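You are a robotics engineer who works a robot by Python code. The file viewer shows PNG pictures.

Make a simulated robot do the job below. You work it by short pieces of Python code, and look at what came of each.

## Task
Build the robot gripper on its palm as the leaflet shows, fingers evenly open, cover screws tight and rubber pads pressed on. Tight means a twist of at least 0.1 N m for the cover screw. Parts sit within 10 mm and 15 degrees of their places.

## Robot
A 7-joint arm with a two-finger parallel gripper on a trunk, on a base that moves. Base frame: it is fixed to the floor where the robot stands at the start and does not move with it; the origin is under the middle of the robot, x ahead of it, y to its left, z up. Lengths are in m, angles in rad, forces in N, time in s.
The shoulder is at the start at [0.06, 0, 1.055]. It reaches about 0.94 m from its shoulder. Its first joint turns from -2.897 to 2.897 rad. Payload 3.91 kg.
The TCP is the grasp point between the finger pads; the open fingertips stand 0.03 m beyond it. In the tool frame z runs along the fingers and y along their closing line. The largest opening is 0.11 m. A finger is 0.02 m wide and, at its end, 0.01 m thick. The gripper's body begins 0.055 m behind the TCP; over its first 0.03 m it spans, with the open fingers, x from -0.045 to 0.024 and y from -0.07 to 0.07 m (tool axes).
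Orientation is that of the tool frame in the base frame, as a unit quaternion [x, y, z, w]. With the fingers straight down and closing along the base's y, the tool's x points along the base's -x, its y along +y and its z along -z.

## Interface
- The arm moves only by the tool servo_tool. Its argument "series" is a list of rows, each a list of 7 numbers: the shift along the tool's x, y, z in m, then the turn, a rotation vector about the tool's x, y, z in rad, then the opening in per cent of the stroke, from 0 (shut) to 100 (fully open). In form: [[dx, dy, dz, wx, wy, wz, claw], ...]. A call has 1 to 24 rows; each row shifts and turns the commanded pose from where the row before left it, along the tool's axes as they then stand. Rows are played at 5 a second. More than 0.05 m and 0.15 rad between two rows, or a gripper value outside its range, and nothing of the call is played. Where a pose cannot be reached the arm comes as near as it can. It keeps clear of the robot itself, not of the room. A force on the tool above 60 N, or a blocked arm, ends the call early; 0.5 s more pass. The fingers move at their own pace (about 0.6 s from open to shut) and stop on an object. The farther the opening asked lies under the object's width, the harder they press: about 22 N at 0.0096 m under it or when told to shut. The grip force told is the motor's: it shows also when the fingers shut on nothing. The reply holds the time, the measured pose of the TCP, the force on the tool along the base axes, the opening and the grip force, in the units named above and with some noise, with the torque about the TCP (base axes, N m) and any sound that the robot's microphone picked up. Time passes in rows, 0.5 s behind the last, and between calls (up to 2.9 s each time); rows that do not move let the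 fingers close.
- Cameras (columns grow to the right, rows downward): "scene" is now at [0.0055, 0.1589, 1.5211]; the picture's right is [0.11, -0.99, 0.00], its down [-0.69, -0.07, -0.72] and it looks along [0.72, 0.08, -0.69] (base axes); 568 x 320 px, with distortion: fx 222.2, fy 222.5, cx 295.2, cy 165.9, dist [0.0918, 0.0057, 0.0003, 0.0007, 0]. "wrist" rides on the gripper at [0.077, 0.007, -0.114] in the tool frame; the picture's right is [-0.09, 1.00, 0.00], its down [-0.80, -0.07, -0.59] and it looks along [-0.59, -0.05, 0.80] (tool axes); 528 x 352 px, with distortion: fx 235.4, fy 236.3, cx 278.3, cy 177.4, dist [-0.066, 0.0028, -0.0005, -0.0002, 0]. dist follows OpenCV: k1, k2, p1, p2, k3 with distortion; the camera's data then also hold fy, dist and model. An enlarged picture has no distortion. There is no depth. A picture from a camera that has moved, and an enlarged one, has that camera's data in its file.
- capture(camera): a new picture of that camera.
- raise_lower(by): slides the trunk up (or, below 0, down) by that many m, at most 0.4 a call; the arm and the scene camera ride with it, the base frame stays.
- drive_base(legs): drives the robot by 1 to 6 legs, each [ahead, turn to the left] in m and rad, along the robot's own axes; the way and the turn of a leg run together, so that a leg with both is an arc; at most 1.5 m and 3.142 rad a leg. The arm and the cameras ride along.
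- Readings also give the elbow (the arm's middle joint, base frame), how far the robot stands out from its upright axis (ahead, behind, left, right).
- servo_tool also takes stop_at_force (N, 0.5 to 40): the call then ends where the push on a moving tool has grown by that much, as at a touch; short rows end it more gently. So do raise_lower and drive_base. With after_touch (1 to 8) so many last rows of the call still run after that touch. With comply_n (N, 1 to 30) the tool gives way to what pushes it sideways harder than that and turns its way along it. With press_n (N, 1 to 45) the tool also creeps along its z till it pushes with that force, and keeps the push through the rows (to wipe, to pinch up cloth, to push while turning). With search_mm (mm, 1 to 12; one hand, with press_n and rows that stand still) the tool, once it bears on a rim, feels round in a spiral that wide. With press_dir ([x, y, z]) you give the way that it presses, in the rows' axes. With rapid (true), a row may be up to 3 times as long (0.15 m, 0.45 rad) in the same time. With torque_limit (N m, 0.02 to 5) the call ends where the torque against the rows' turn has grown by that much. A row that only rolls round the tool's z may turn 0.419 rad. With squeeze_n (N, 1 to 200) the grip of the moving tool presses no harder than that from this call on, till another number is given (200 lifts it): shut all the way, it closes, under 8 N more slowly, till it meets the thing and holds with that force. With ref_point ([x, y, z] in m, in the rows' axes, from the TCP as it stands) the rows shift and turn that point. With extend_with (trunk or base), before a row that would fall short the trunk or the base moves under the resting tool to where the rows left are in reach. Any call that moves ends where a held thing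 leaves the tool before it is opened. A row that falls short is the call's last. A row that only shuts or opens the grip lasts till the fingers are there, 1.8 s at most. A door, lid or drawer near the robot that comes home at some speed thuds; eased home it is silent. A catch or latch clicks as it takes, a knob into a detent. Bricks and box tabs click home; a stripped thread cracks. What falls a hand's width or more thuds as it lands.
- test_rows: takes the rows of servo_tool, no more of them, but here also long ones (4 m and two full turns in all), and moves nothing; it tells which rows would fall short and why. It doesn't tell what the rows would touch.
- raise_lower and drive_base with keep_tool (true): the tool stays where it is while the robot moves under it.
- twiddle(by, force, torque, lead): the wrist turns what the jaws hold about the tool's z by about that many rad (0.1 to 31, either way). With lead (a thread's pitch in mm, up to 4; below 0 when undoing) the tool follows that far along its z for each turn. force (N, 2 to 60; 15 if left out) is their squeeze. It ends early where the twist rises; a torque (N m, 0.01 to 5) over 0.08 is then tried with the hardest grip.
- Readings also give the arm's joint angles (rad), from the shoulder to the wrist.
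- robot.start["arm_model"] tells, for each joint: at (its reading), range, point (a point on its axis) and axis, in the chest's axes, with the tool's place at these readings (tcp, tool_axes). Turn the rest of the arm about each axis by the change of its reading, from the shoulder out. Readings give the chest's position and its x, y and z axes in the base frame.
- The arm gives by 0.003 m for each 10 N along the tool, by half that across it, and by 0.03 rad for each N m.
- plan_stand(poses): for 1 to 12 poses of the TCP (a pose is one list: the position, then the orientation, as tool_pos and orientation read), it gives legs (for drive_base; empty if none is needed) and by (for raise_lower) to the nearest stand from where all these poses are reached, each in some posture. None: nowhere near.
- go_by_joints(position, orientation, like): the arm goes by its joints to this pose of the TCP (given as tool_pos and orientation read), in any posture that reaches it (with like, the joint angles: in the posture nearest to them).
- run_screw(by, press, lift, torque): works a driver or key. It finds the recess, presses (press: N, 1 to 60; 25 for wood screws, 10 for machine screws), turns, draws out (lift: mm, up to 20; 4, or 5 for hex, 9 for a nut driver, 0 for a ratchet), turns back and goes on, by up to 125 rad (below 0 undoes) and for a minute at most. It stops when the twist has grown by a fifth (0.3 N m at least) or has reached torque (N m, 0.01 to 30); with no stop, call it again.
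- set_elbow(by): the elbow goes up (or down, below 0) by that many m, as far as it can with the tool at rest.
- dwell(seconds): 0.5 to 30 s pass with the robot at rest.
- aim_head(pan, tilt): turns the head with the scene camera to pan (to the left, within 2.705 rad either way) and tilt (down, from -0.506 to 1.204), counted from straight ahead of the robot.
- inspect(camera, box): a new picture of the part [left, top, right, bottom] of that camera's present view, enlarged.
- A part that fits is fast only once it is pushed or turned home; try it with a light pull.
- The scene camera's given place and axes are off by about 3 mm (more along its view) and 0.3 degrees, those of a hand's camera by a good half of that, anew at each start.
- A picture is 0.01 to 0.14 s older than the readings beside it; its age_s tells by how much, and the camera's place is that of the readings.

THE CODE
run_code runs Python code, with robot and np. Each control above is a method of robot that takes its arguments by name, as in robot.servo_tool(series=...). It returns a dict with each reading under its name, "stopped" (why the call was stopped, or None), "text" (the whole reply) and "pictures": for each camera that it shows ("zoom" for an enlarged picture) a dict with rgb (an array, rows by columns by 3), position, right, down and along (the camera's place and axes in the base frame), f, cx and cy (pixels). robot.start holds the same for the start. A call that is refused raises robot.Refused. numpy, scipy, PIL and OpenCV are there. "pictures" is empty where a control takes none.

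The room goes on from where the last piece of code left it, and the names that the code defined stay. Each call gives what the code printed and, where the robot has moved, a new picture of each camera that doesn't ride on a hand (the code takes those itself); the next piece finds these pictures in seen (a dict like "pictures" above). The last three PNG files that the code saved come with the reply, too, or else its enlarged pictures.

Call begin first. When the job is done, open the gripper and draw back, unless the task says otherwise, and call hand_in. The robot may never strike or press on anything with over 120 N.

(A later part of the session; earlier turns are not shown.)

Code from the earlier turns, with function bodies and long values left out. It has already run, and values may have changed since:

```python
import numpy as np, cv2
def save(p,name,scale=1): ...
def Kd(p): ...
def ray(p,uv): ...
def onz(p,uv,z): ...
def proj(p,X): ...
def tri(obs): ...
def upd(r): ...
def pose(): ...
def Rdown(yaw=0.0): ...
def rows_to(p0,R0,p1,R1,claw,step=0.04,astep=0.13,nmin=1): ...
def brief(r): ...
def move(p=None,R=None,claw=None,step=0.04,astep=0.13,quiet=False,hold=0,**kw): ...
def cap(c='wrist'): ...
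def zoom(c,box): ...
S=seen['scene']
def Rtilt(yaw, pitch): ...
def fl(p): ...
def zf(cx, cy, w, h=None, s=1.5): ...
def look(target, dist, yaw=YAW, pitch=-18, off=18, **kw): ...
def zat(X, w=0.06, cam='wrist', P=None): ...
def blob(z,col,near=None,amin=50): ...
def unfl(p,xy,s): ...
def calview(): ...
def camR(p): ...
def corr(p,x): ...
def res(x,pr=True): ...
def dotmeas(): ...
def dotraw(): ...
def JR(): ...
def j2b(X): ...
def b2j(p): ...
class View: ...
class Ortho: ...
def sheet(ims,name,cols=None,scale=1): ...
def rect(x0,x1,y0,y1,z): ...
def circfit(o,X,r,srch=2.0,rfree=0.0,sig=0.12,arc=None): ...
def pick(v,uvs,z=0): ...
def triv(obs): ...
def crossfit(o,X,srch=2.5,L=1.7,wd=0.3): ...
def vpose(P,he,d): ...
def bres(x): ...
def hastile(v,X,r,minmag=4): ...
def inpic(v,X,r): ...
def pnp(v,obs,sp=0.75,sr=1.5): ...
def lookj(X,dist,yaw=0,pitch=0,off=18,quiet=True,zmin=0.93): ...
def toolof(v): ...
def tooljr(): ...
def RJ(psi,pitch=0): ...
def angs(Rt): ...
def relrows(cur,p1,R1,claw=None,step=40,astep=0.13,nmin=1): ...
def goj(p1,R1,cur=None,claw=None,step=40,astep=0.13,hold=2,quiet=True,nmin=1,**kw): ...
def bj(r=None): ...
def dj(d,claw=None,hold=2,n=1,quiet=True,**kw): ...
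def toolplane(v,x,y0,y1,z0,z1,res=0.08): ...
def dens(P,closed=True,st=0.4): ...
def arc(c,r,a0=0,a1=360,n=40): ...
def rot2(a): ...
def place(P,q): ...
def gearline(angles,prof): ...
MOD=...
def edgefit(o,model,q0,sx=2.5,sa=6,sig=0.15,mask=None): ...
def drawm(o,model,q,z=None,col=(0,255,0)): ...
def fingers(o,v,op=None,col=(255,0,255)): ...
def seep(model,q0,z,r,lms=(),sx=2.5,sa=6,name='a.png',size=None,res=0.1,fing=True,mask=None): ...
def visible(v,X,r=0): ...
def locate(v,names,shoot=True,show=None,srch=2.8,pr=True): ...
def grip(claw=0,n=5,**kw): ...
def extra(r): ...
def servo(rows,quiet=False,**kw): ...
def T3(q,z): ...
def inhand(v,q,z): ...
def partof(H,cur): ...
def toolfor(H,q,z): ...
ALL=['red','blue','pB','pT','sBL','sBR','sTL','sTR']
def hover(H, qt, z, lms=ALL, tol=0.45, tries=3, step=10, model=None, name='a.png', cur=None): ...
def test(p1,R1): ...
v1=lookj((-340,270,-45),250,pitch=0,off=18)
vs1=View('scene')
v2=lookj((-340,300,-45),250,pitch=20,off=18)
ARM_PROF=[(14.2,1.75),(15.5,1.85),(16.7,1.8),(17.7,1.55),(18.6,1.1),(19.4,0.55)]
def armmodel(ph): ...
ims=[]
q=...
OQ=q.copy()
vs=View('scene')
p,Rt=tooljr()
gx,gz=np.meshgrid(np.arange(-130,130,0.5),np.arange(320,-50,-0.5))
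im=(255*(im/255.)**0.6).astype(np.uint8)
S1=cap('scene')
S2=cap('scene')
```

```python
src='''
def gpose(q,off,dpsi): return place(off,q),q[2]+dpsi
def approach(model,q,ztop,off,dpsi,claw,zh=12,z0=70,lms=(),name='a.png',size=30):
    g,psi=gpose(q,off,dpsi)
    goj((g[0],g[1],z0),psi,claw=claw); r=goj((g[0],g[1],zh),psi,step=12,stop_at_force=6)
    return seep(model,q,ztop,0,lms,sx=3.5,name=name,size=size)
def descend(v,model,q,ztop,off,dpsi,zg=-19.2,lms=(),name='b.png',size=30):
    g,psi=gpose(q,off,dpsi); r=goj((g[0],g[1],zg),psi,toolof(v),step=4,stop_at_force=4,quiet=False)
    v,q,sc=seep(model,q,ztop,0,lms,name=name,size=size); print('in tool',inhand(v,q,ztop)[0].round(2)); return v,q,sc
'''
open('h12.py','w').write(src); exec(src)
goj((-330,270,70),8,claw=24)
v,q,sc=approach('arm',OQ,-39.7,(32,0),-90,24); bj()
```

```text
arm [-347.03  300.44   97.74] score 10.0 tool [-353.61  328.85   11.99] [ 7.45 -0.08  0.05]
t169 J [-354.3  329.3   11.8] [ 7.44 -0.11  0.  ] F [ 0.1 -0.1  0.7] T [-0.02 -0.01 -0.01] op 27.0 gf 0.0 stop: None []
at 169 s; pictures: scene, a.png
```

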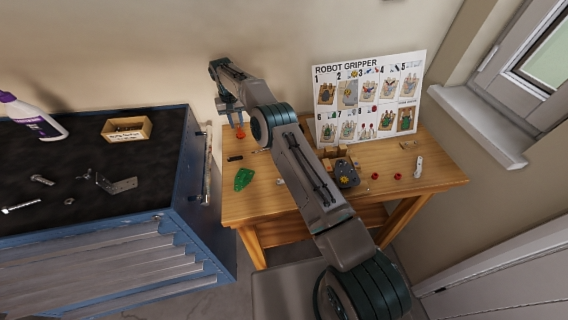

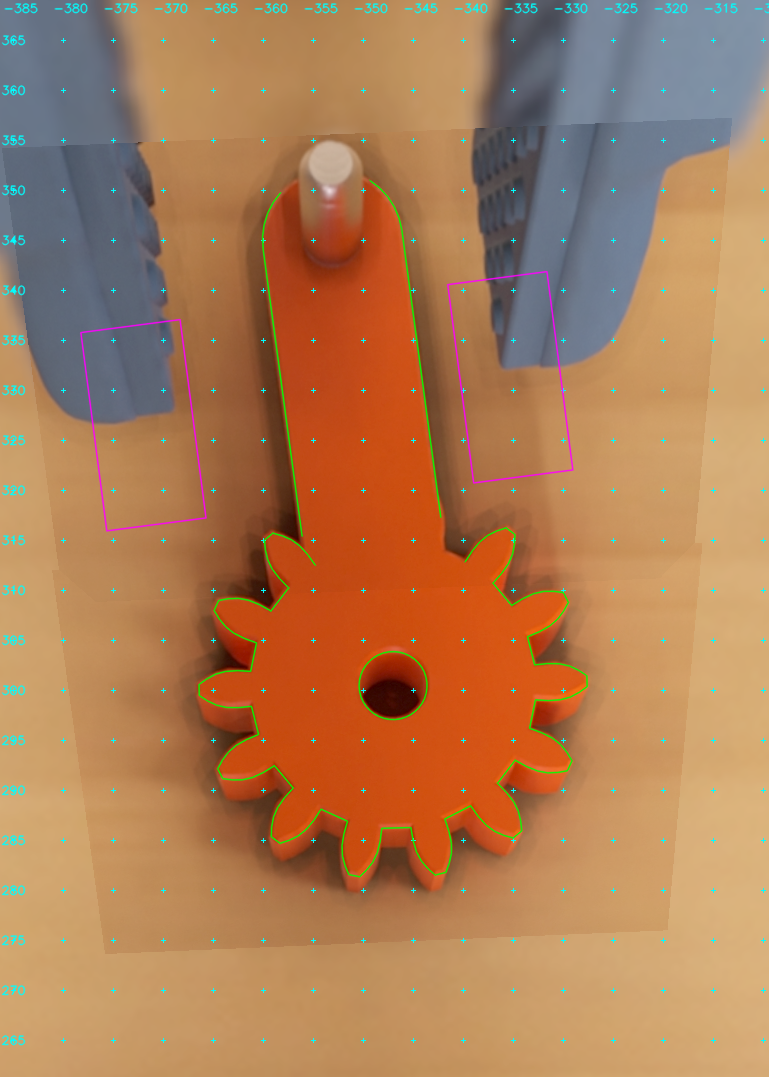

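```python
v,q,sc=descend(v,'arm',q,-39.7,(31,0),-90,size=20)
```

```text
t171 J [-353.6  331.9  -18.2] [ 7.89 -0.23  0.11] F [-0.1  0.3  0.5] T [-0.   -0.03  0.01] op 27.0 gf 0.0 stop: None []
arm [-347.18  300.24   97.74] score 10.1 tool [-353.06  331.48  -20.07] [ 7.91 -0.21  0.22]
in tool [31.83 -1.59 19.49]
at 171 s; pictures: scene, b.png
```

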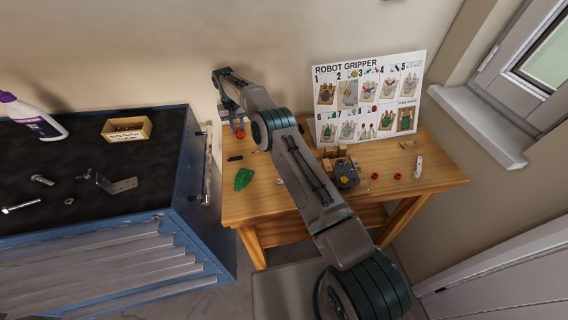

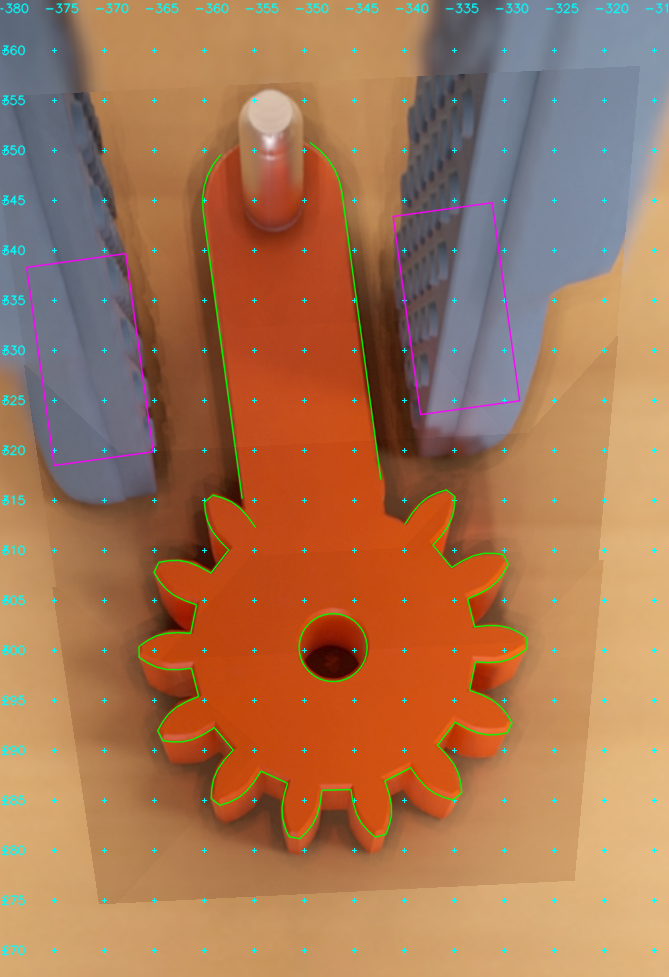

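```python
src='''
def take(model,q,ztop,lift=90,size=20,**kw):
    grip(0,6,**kw)
    v,q,sc=seep(model,q,ztop,0,size=size,name=None); 
    dz=(tooljr()[0][2]-toolof(v)[0][2])/2; v.c[2]+=dz; q,sc=edgefit(v.ortho(np.r_[q[:2],ztop],130,130,0.1),MOD[model],q,1,2)
    H=inhand(v,q,ztop); print('dz %.2f'%dz,'in hand',H[0].round(2),np.degrees(np.arctan2(H[1][1,0],H[1][0,0])).round(2))
    dj((0,0,15),n=3); dj((0,0,lift-15),n=3,quiet=False)
    return H
def recheck(model,H,lms=(),name='a.png',size=20,sx=2.0,sa=4,mask=None):
    v=View()
    if lms: locate(v,list(lms))
    q0,z=partof(H,toolof(v)); D=np.vstack([place(m,q0) for m in MOD[model]]); lo=D.min(0)-3; hi=D.max(0)+3
    v.cover(rect(lo[0],hi[0],lo[1],hi[1],z)); c=(lo+hi)/2; w,h=(hi-lo)+size
    o=v.ortho((c[0],c[1],z),w,h,0.1); q,sc=edgefit(o,MOD[model],q0,sx,sa,mask=mask); print(model,'pred',q0.round(2),'z %.2f'%z,'seen-pred',(q-q0).round(2),'score %.1f'%sc)
    if name: save(drawm(o.gain().grid(5),MOD[model],q).im,name)
    p,Rt=toolof(v); Rz=np.eye(3); Rz[:2,:2]=rot2(q[2]-q0[2])
    return v,(Rt.T@(np.r_[q[:2],z]-p),Rt.T@Rz@Rt@H[1])
'''
open('h13.py','w').write(src); exec(src)
H=take('arm',q,-39.7)
goj((-250,150,90),20); v,H2=recheck('arm',H)
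```

```text
t172 J [-352.2  331.5  -19. ] [ 8.02 -0.23  0.23] F [-0.4  0.2 -1.1] T [-0.03 -0.03 -0.02] op 12.8 gf 21.8 stop: None []
  >> mean force: [0.13, -0.12, -0.15]
arm [-348.4   299.16   98.4 ] score 8.6 tool [-352.91  331.22  -21.33] [ 7.9  -0.25  0.1 ]
dz 1.16 in hand [32.03 -0.24 19.46] 179.5
t175 J [-353.2  331.5   75.4] [ 7.89 -0.11  0.23] F [ 0.8 -0.7 -0.2] T [-0.02  0.   -0.01] op 12.8 gf 21.8 stop: None []
arm pred [-236.39  116.83  110.34] z 70.75 seen-pred [-0.21  0.04 -0.13] score 8.6
at 177 s; pictures: scene, a.png
```

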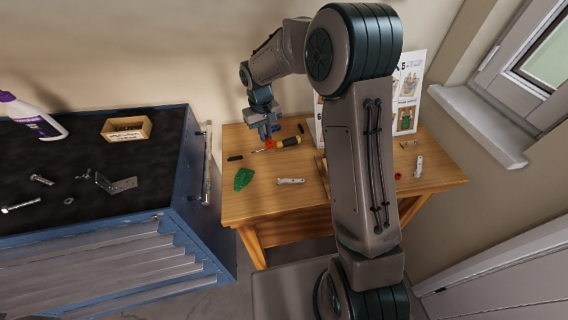

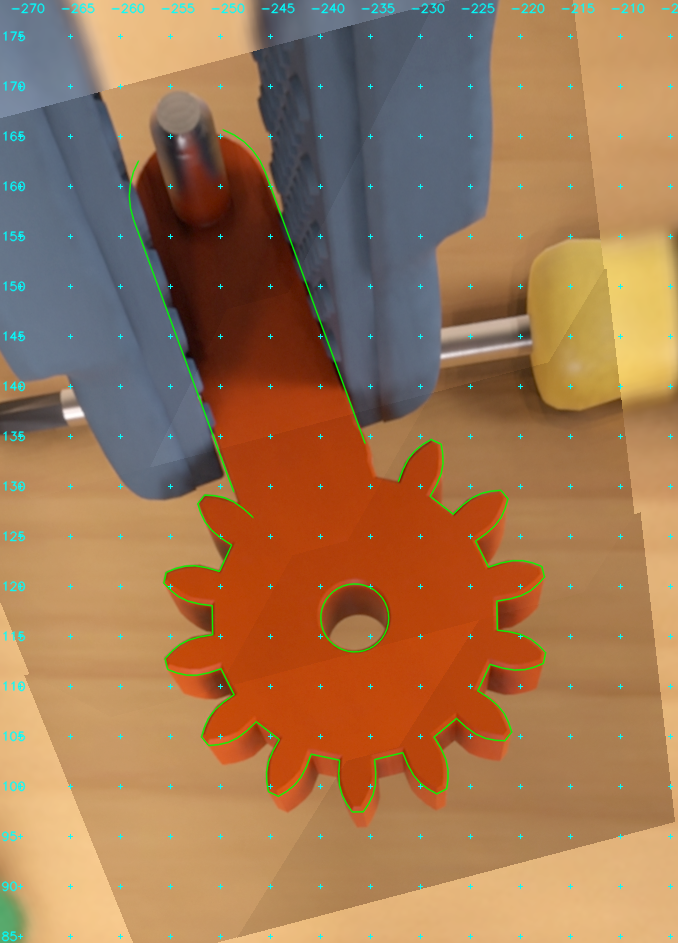

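```python
H=H2; QT=np.array([-17.5,0,135.])
tp,tR=toolfor(H,QT,55); goj(tp,tR,quiet=False)
v,e=hover(H,QT,36,tries=1)
v,e=hover(H,QT,29,tries=4,step=4)
v,H2=recheck('arm',H,ALL,size=50); save(fl(v.P),'b.png',1.5)
```

```text
t179 J [-43.2  24.8  71.7] [44.72 -0.36  0.  ] F [ 0.3 -0.   0.2] T [-0.01  0.02  0.  ] op 12.8 gf 22.4 stop: None []
pose corr [ 0.3  0.4 -0.1  0.6 -1.5 -0.1] res blue 0.01 pT 0.10 sBL 0.05 sTR 0.03
 err [-2.9   1.62 16.55  0.05] tilt [ 0.07 -0.05]
pose corr [-0.4  0.2 -0.4 -0.1 -0.7  0.2] res blue 0.01 pT 0.09 sBL 0.04 sTR 0.05
 err [ 0.77 -0.49  0.35  0.02] tilt [ 0.1  -0.11]
pose corr [-0.4  0.2 -0.4 -0.1 -0.7  0.2] res blue 0.01 pT 0.09 sBL 0.04 sTR 0.05
 err [ 0.77 -0.49  7.35  0.02] tilt [ 0.1  -0.11]
pose corr [-0.3 -0.1  0.8  0.4 -0.7  0.3] res blue 0.01 pT 0.09 sBL 0.02 sTR 0.02
 err [1.1  1.23 0.07 0.03] tilt [ 0.05 -0.09]
pose corr [-0.7 -0.   1.7  0.8 -1.8 -0.8] res blue 0.02 pT 0.12 sBL 0.03 sTR 0.11
 err [-0.07 -0.24 -1.1   0.07] tilt [-0.18  0.3 ]
pose corr [-0.7 -0.   1.7  0.9 -1.7 -0.8] res blue 0.01 pT 0.12 sBL 0.03 sTR 0.10
arm pred [-17.57  -0.25 135.07] z 27.90 seen-pred [ 0.05 -0.05  0.  ] score 11.1
at 182 s; pictures: scene, a.png, b.png
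```

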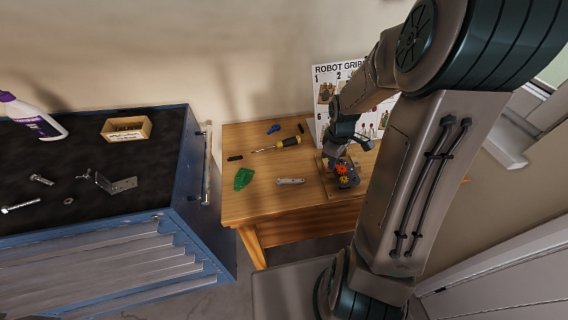

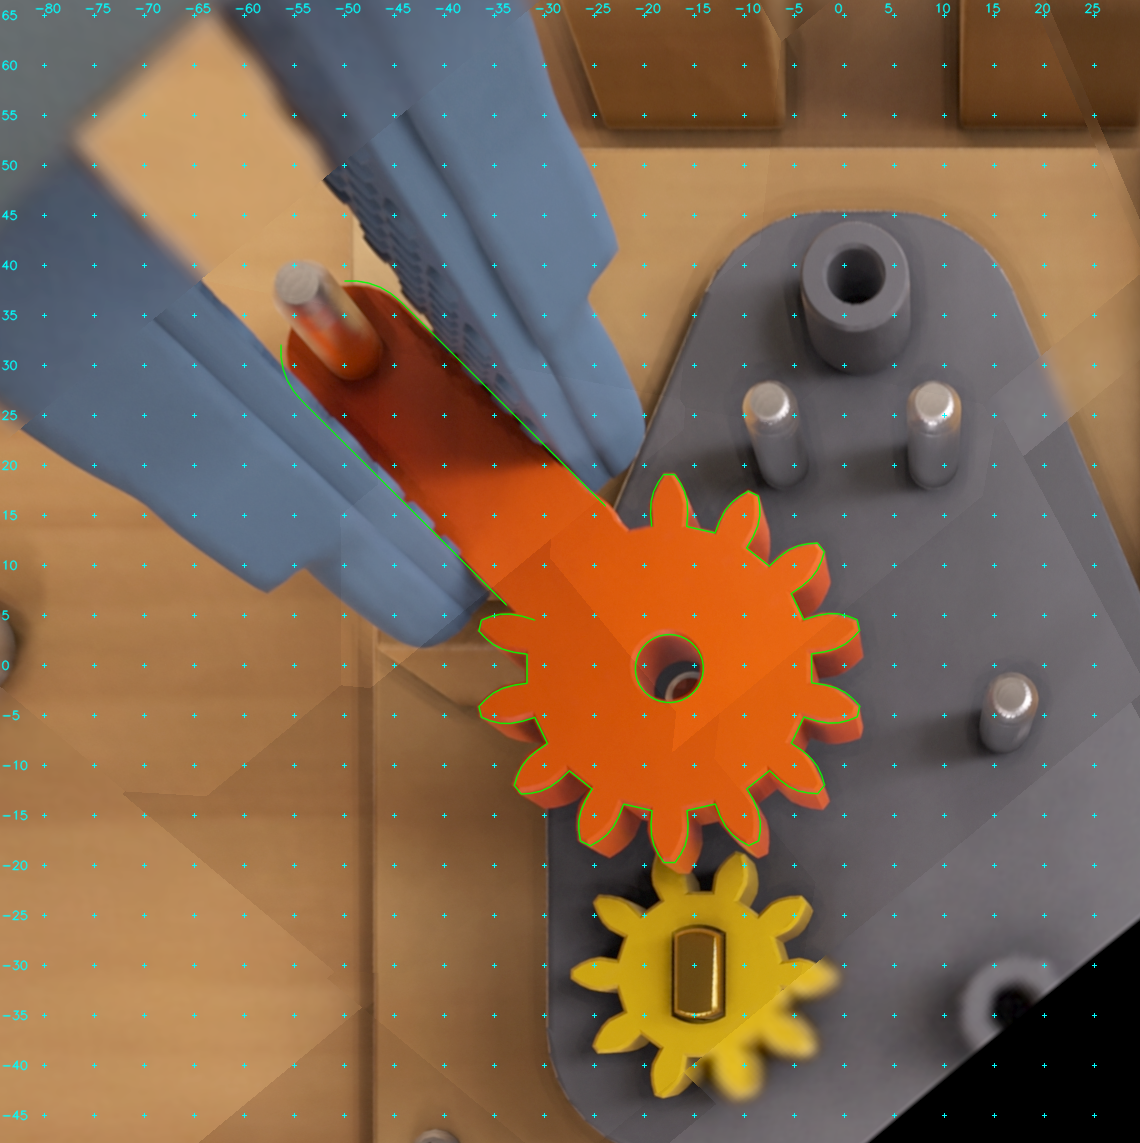

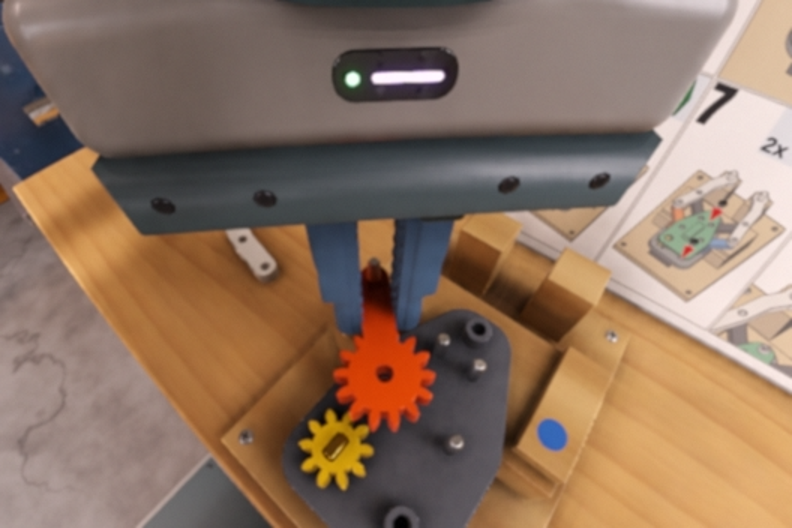

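```python
r=dj((0,0.1,-6.5),n=7,hold=0,stop_at_force=4,quiet=False)
v,H2=recheck('arm',H,ALL,size=30)
```

```text
t184 J [-40.   22.2  40.7] [44.72 -0.   -0.36] F [ 2.2 -0.1  1. ] T [-0.02 -0.09  0.02] op 12.8 gf 21.8 stop: None []
pose corr [-0.5  0.  -0.   0.5 -1.5 -0.5] res blue 0.01 pT 0.13 sBL 0.03 sTR 0.07
arm pred [-17.55  -0.29 135.07] z 21.70 seen-pred [ 0.05 -0.1   0.  ] score 11.0
at 184 s; pictures: scene, a.png
```

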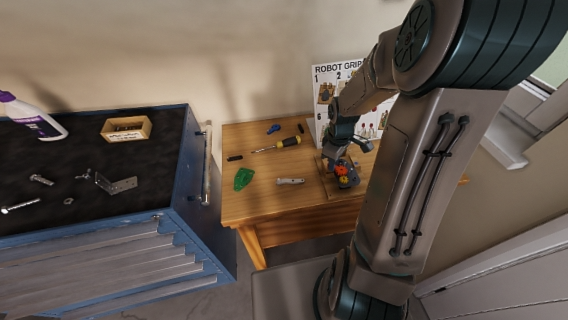

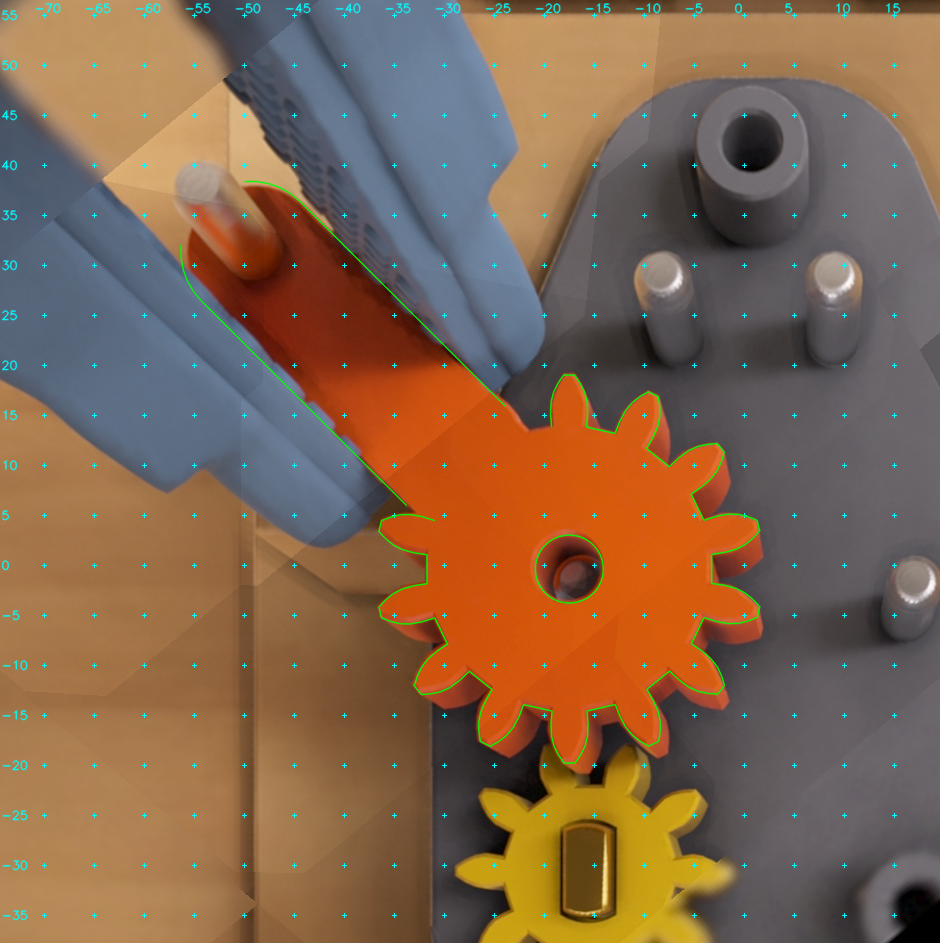

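```python
r=dj((0.2,0.1,-15),n=15,hold=0,stop_at_force=5,quiet=False)
v,H2=recheck('arm',H,ALL,size=40)
```

```text
t187 J [-39.7  22.5  31.5] [44.97  0.29 -0.51] F [ 3.5 -1.2 -0.8] T [ 0.03 -0.03  0.05] op 12.8 gf 21.6 stop: stopped in row 13: the force on the tool changed by as much as was asked; the commanded pose now lies on the row's line, as far along as the tool got []
pose corr [-0.1  0.1  0.3  0.7 -1.2  0.6] res blue 0.00 pT 0.08 sBL 0.04 sTR 0.02
arm pred [-17.61  -0.25 135.24] z 11.18 seen-pred [ 0.04 -0.06 -0.13] score 10.9
at 187 s; pictures: scene, a.png
```

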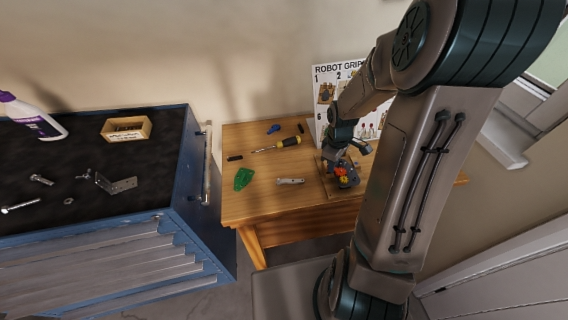

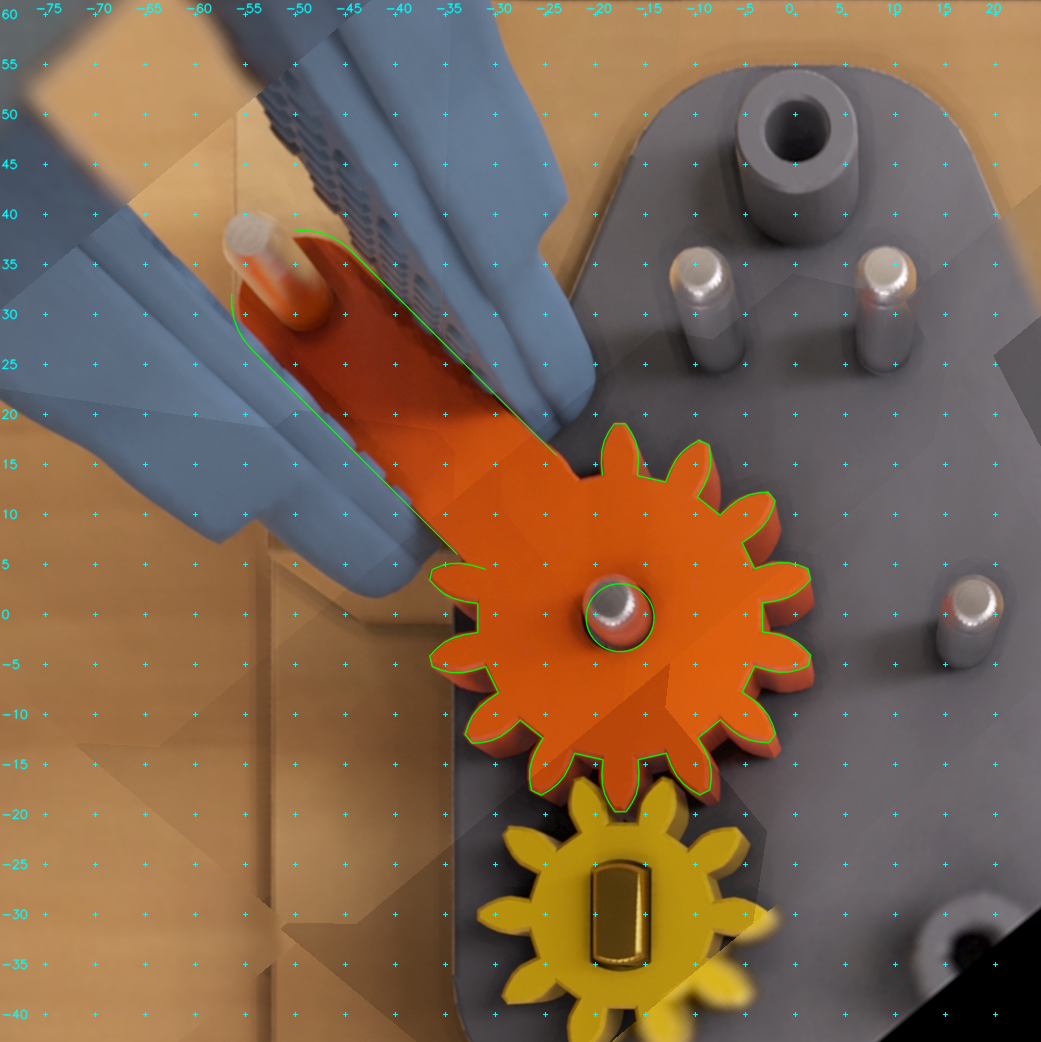

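```python
r=dj((0.3,0,-3),n=3,hold=0,stop_at_force=6,quiet=False)
grip(18,4); dj((0,0,28),n=5,quiet=False); dj((0,0,40),n=2)
v=View(); locate(v,ALL); v.cover(rect(-58,3,-20,40,10)); o=v.ortho((-25,5,10),80,90,0.1); q,sc=edgefit(o,MOD['arm'],QT); print(q,sc); save(drawm(o.gain().grid(5),MOD['arm'],q).im,'a.png')
goj((-200,150,110),0,claw=60)
v=lookj((-210,285,-45),250,pitch=0,off=18); v.cover(rect(-240,-165,275,340,-40)); v.cover(rect(-105,-75,255,325,-40))
save(v.ortho((-160,300,-39.7),190,120,0.15).gain().grid(10).im,'b.png'); vBL=v
```

```text
t188 J [-39.3  22.6  31.4] [44.51 -0.04 -0.25] F [-0.7 -0.3  5.9] T [ 0.   -0.04  0.02] op 12.8 gf 22.2 stop: None []
t189 J [-39.2  22.6  31.4] [44.51 -0.15 -0.29] F [-0.3  0.1 -0.1] T [ 0.01  0.02 -0.01] op 20.1 gf 0.0 stop: None []
  >> mean force: [0.19, -0.16, -0.16]
t191 J [-38.9  22.3  53.8] [44.36 -0.15 -0.29] F [0.8 0.8 0.2] T [0.02 0.03 0.02] op 20.1 gf 0.0 stop: None []
pose corr [ 0.6 -0.6  0.7  1.5 -1.  -1. ] res blue 0.04 pT 0.10 sBL 0.05 sTR 0.06
[-17.6825  -0.0843 134.6045] 12.383571176146436
at 195 s; pictures: scene, a.png, b.png
```

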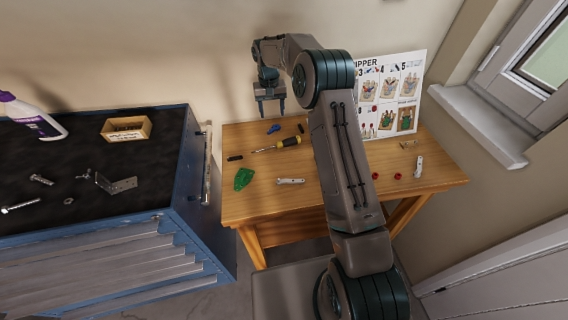

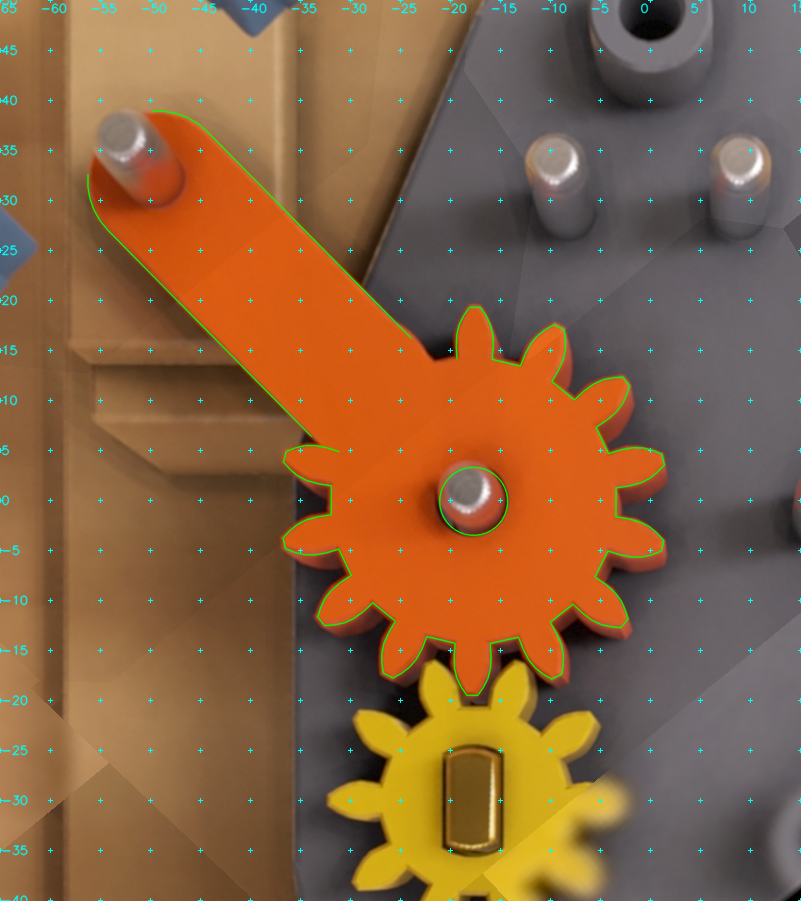

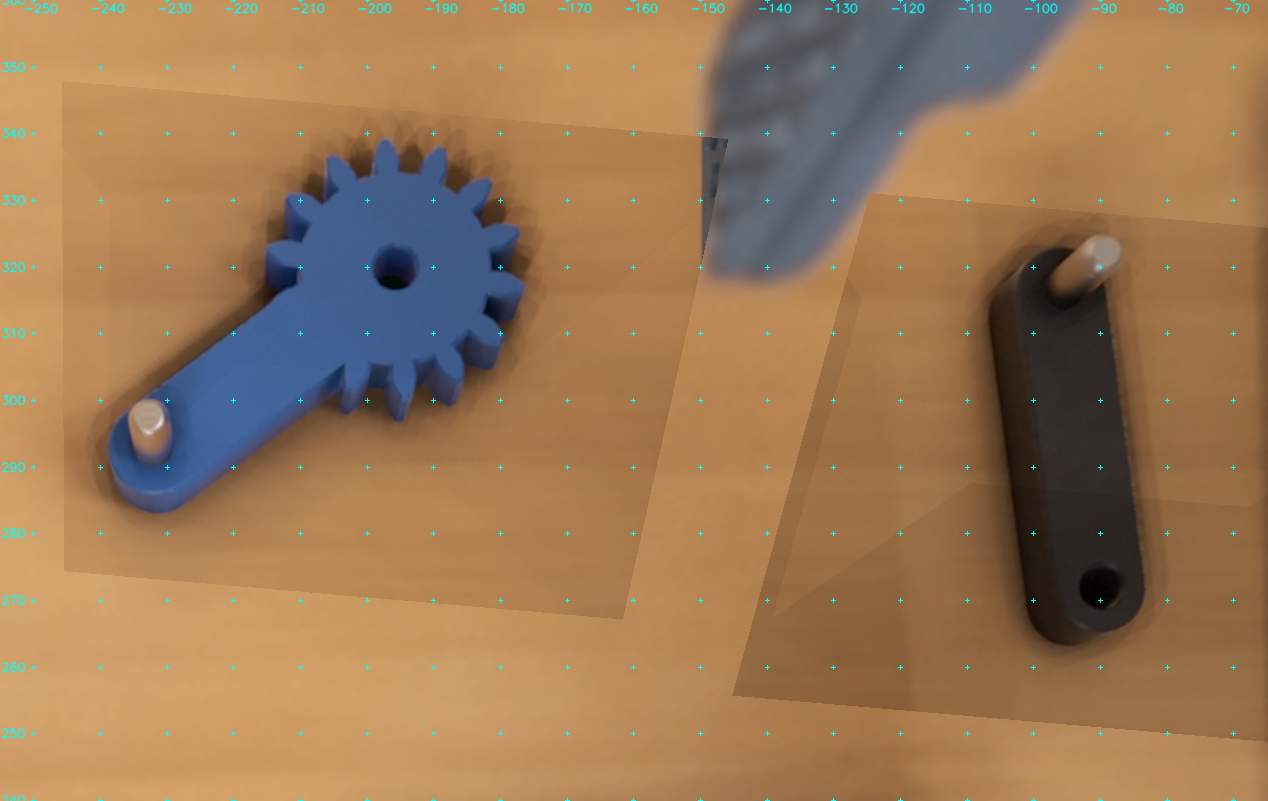

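```python
o=vBL.ortho((-207,310,-39.7),90,90,0.1); BQ,sc=edgefit(o,MOD['arm'],(-196,320,216)); print(BQ,sc)
save(drawm(o.gain(),MOD['arm'],BQ).im,'b.png',0.8)
goj((-240,220,80),0,claw=24); test((-240,220,80),126)
goj((-240,220,80),126,quiet=False)
v,q,sc=approach('arm',BQ,-39.7,(31,0),-90,24); bj()
```

```text
[-195.6986  319.812   216.6592] 8.156629441123375
[-240  220   80] every row is in reach
t200 J [-240.3  220.9   79. ] [125.89   0.29  -0.18] F [ 0.2  1.3 -0.1] T [-0.06 -0.02  0.01] op 26.3 gf 0.0 stop: None []
arm [-193.94  320.75  216.53] score 9.9 tool [-222.46  300.93   11.61] [126.56   0.14  -0.07]
t204 J [-223.5  299.2   13.1] [126.61   0.1   -0.06] F [-0.4  0.1 -0.4] T [0.04 0.02 0.02] op 26.3 gf 0.1 stop: None []
at 204 s; pictures: scene, b.png, a.png
```

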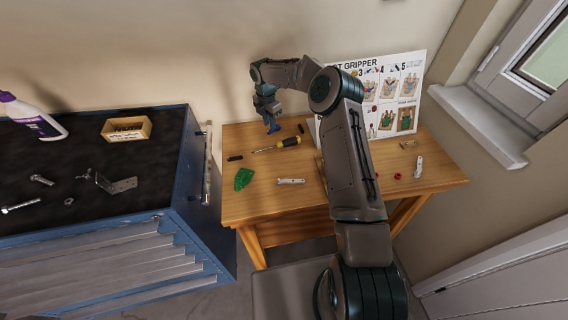

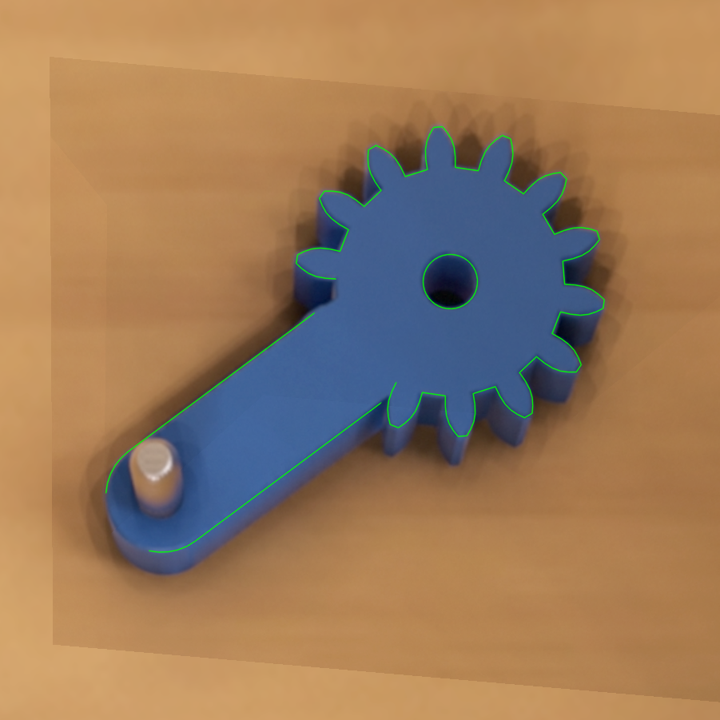

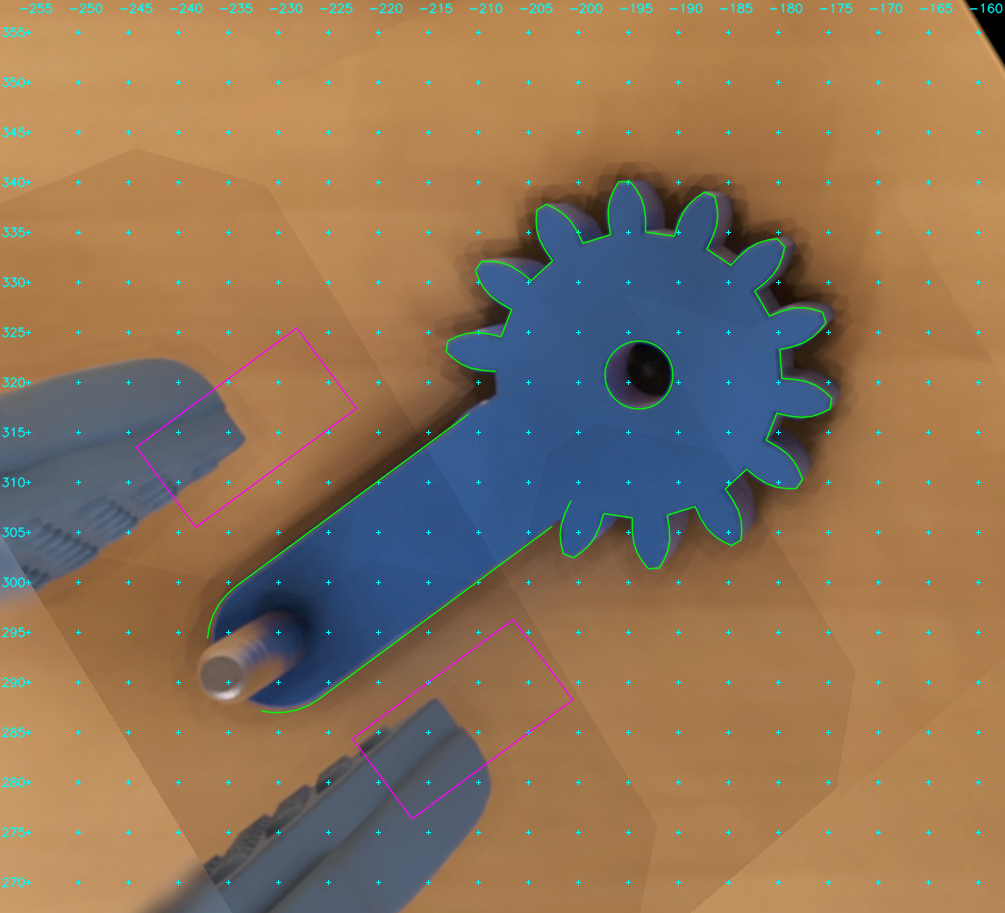

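```python
v,q,sc=descend(v,'arm',q,-39.7,(31.5,0),-90,size=20)
h=inhand(v,q,-39.7)[0]
if sc>6 and abs(h[1])<3 and 28<h[0]<35:
    H=take('arm',q,-39.7)
    goj((-230,150,90),126); goj((-150,60,100),20); v,H2=recheck('arm',H)
```

```text
t206 J [-218.9  302.4  -17.4] [126.72  -0.35   0.08] F [-0.5  0.1  0. ] T [0.   0.03 0.02] op 26.3 gf 0.0 stop: None []
arm [-196.15  319.16  216.66] score 9.5 tool [-219.83  301.85  -18.07] [126.7   -0.39  -0.09]
in tool [29.46  0.33 21.44]
t208 J [-219.   302.5  -17.5] [126.72  -0.35   0.08] F [ 0.5 -0.1  0.4] T [ 0.01 -0.    0.01] op 13.3 gf 21.9 stop: None []
  >> mean force: [-0.03, 0.18, -0.07]
arm [-196.28  319.34  216.4 ] score 8.5 tool [-219.89  301.88  -18.19] [126.71  -0.37  -0.09]
dz 0.35 in hand [29.39  0.16 21.68] -179.69
t210 J [-219.   300.4   72.5] [126.76  -0.31  -0.08] F [ 0.8 -0.4  0.4] T [0.   0.01 0.  ] op 13.3 gf 22.1 stop: None []
arm pred [-140.03   28.64  109.6 ] z 78.01 seen-pred [0.08 0.06 0.26] score 9.9
at 215 s; pictures: scene, b.png, a.png
```

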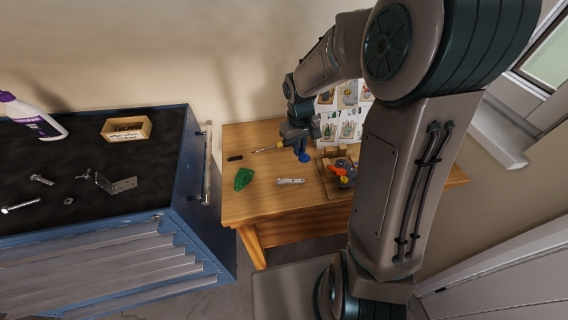

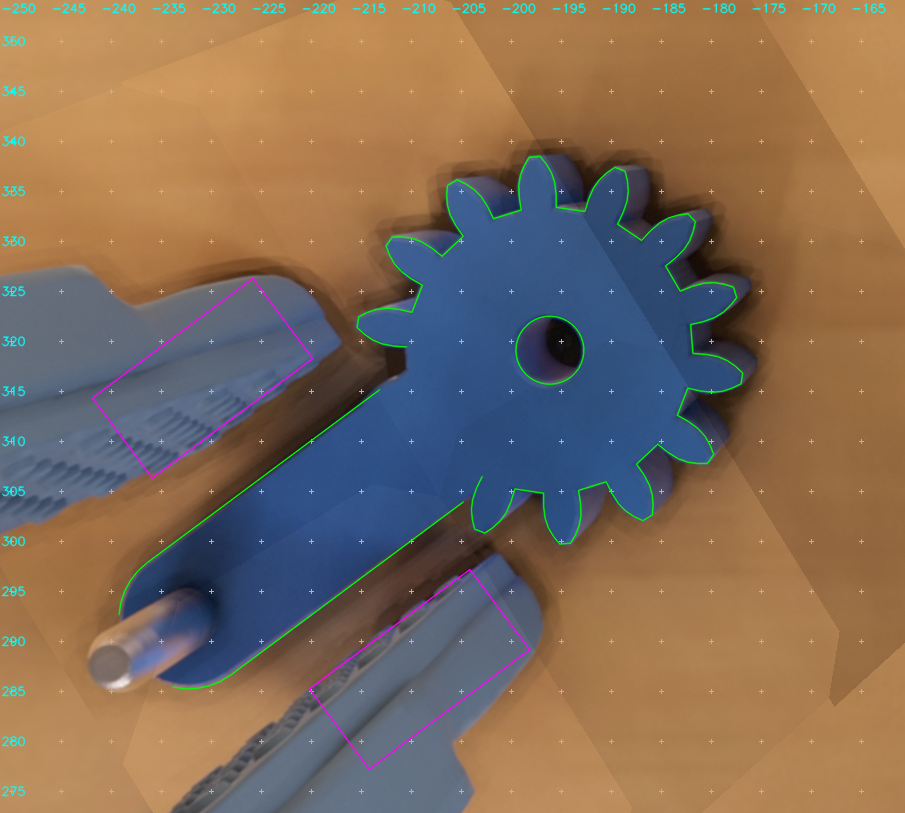

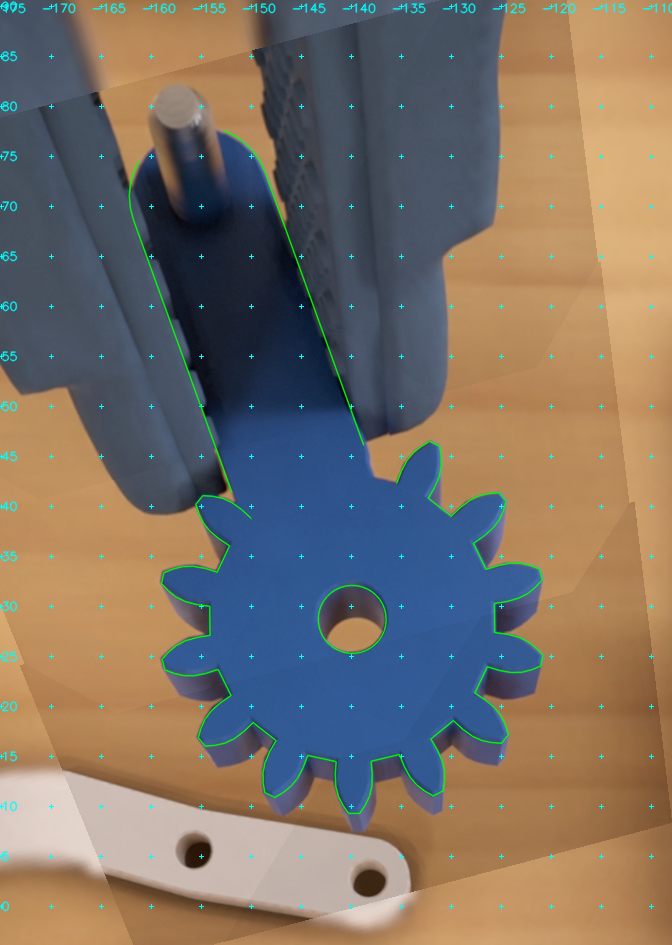

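```python
H=H2; QT=np.array([17.5,0,45.2]); ALL=['pB','pT','sBL','sBR','sTL','sTR','lL','lR']
tp,tR=toolfor(H,QT,62); goj(tp+[0,0,15],tR,quiet=False)
v,e=hover(H,QT,40,tries=1)
v,e=hover(H,QT,29,tries=4,step=4)
v,H2=recheck('arm',H,ALL,size=50); save(fl(v.P),'b.png',1.5)
```

```text
t218 J [42.  20.8 96.1] [-44.58   0.61   0.21] F [-0.2  0.   0. ] T [-0.01 -0.01  0.02] op 13.3 gf 21.7 stop: None []
pose corr [ 1.2  0.   0.9 -2.5 -3.7 -1.2] res pB 0.07 pT 0.10 sBR 0.12 sTL 0.02 sTR 0.06
 err [ 2.43  0.83 35.41  0.11] tilt [-0.17 -0.04]
pose corr [-0.3  0.1 -0.1 -1.6 -1.4 -0.9] res pB 0.10 pT 0.06 sBR 0.08 sTL 0.02 sTR 0.05
 err [-1.22  0.54  0.51  0.16] tilt [ 0.33 -0.09]
pose corr [-0.3  0.1 -0.1 -1.6 -1.4 -0.9] res pB 0.10 pT 0.06 sBR 0.08 sTL 0.02 sTR 0.05
 err [-1.22  0.54 11.51  0.16] tilt [ 0.33 -0.09]
pose corr [ 0.2 -0.1  0.3 -1.6 -1.3  0.8] res pB 0.10 pT 0.10 sBR 0.10 sTL 0.01
 err [-0.47 -0.68 -0.01 -0.36] tilt [-0.13  0.04]
pose corr [ 0.3  0.6 -0.4 -1.3 -1.6  0.1] res pB 0.13 pT 0.10 sBR 0.10 sTL 0.02
 err [ 0.01  0.22 -0.02  0.16] tilt [-0.12  0.02]
pose corr [ 0.4  0.6 -0.4 -1.1 -1.3  0.1] res pB 0.16 pT 0.11 sBR 0.10 sTL 0.01 lL 0.10 lR 0.74
arm pred [17.54  0.2  45.36] z 28.96 seen-pred [ 0. -0.  0.] score 9.0
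at 221 s; pictures: scene, a.png, b.png
```

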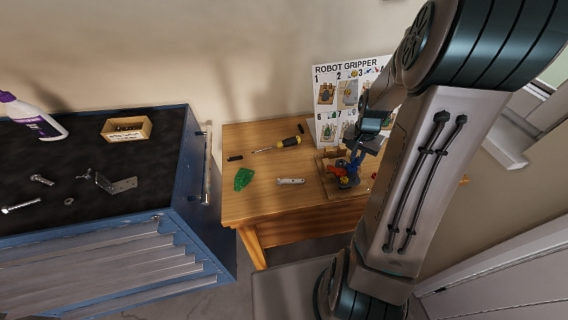

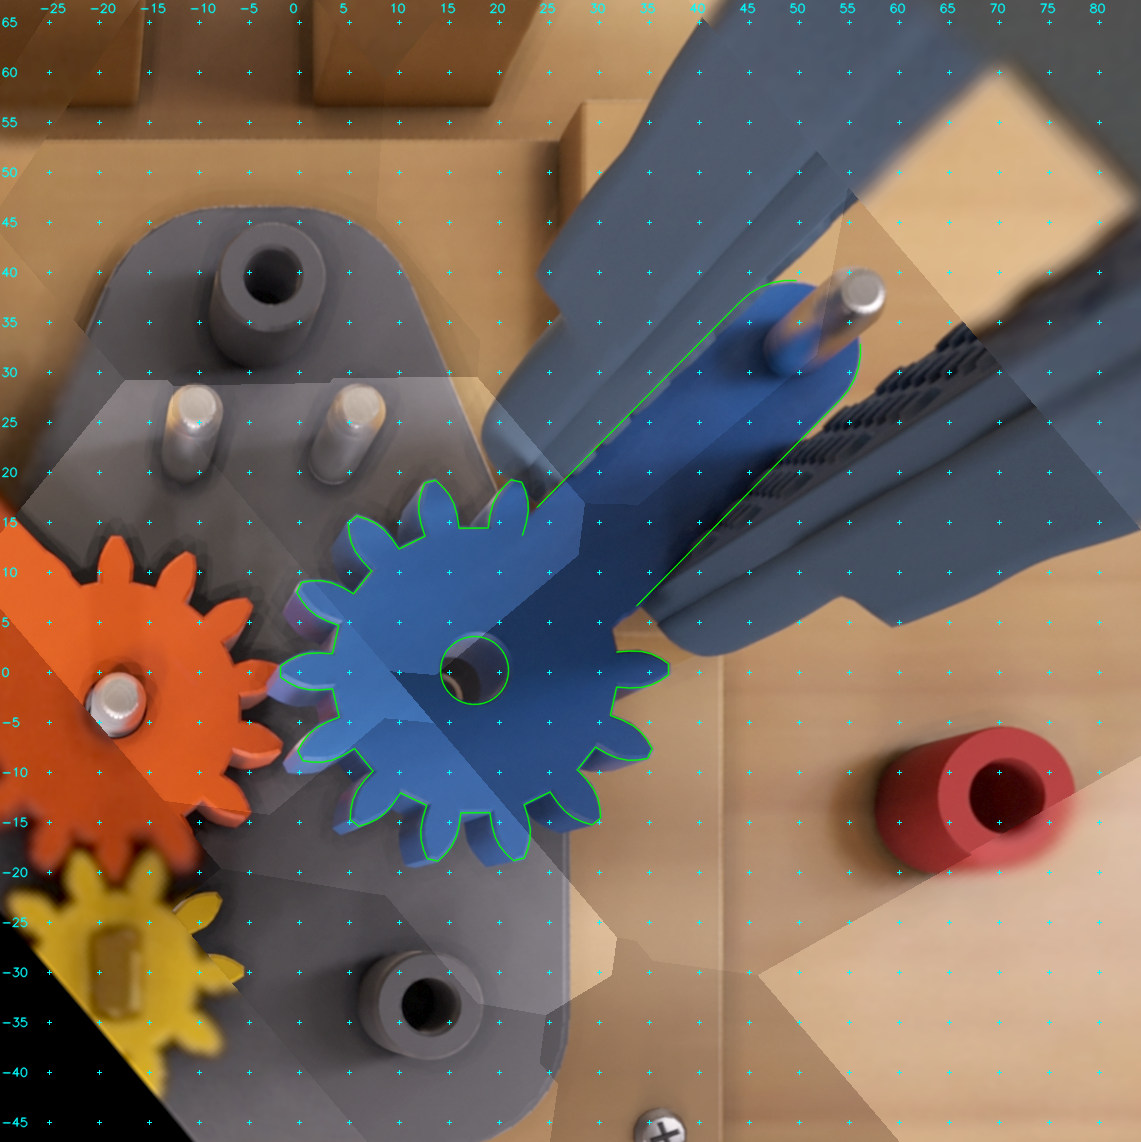

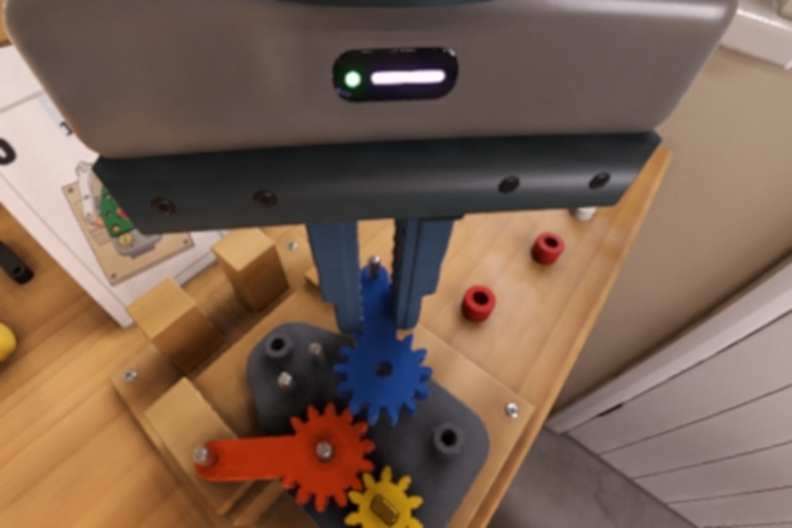

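```python
ALL=['pB','pT','sBL','sBR','sTL','sTR']
r=dj((0,-0.1,-7),n=7,hold=0,stop_at_force=4,quiet=False)
v,H2=recheck('arm',H,ALL,size=30,name=None)
if not r['stopped']:
    r=dj((0,0,-15),n=15,hold=0,stop_at_force=5,quiet=False)
v,H2=recheck('arm',H,ALL,size=50)
```

```text
t222 J [38.2 21.9 44. ] [-44.57   0.36   0.21] F [ 0.4 -0.2  0.8] T [-0.01 -0.03  0.01] op 13.3 gf 21.7 stop: None []
pose corr [-0.1  0.3  0.9 -0.4 -1.  -0.5] res pB 0.12 pT 0.10 sBR 0.12 sTL 0.05
arm pred [17.03  0.11 45.38] z 22.33 seen-pred [ 0.   -0.05  0.  ] score 9.1
t226 J [37.3 21.2 31.3] [-44.57   0.36   0.21] F [ 1.  -0.6 -0.3] T [-0.02 -0.03  0.03] op 13.3 gf 22.2 stop: stopped in row 15: the force on the tool changed by as much as was asked; the commanded pose now lies on the row's line, as far along as the tool got []
pose corr [ 0.5  1.1  0.8 -0.7 -1.4 -0. ] res pB 0.09 pT 0.03 sBR 0.09 sTL 0.01
arm pred [16.9   0.18 45.38] z 10.17 seen-pred [ 0.06 -0.06  0.13] score 9.3
at 226 s; pictures: scene, a.png
```

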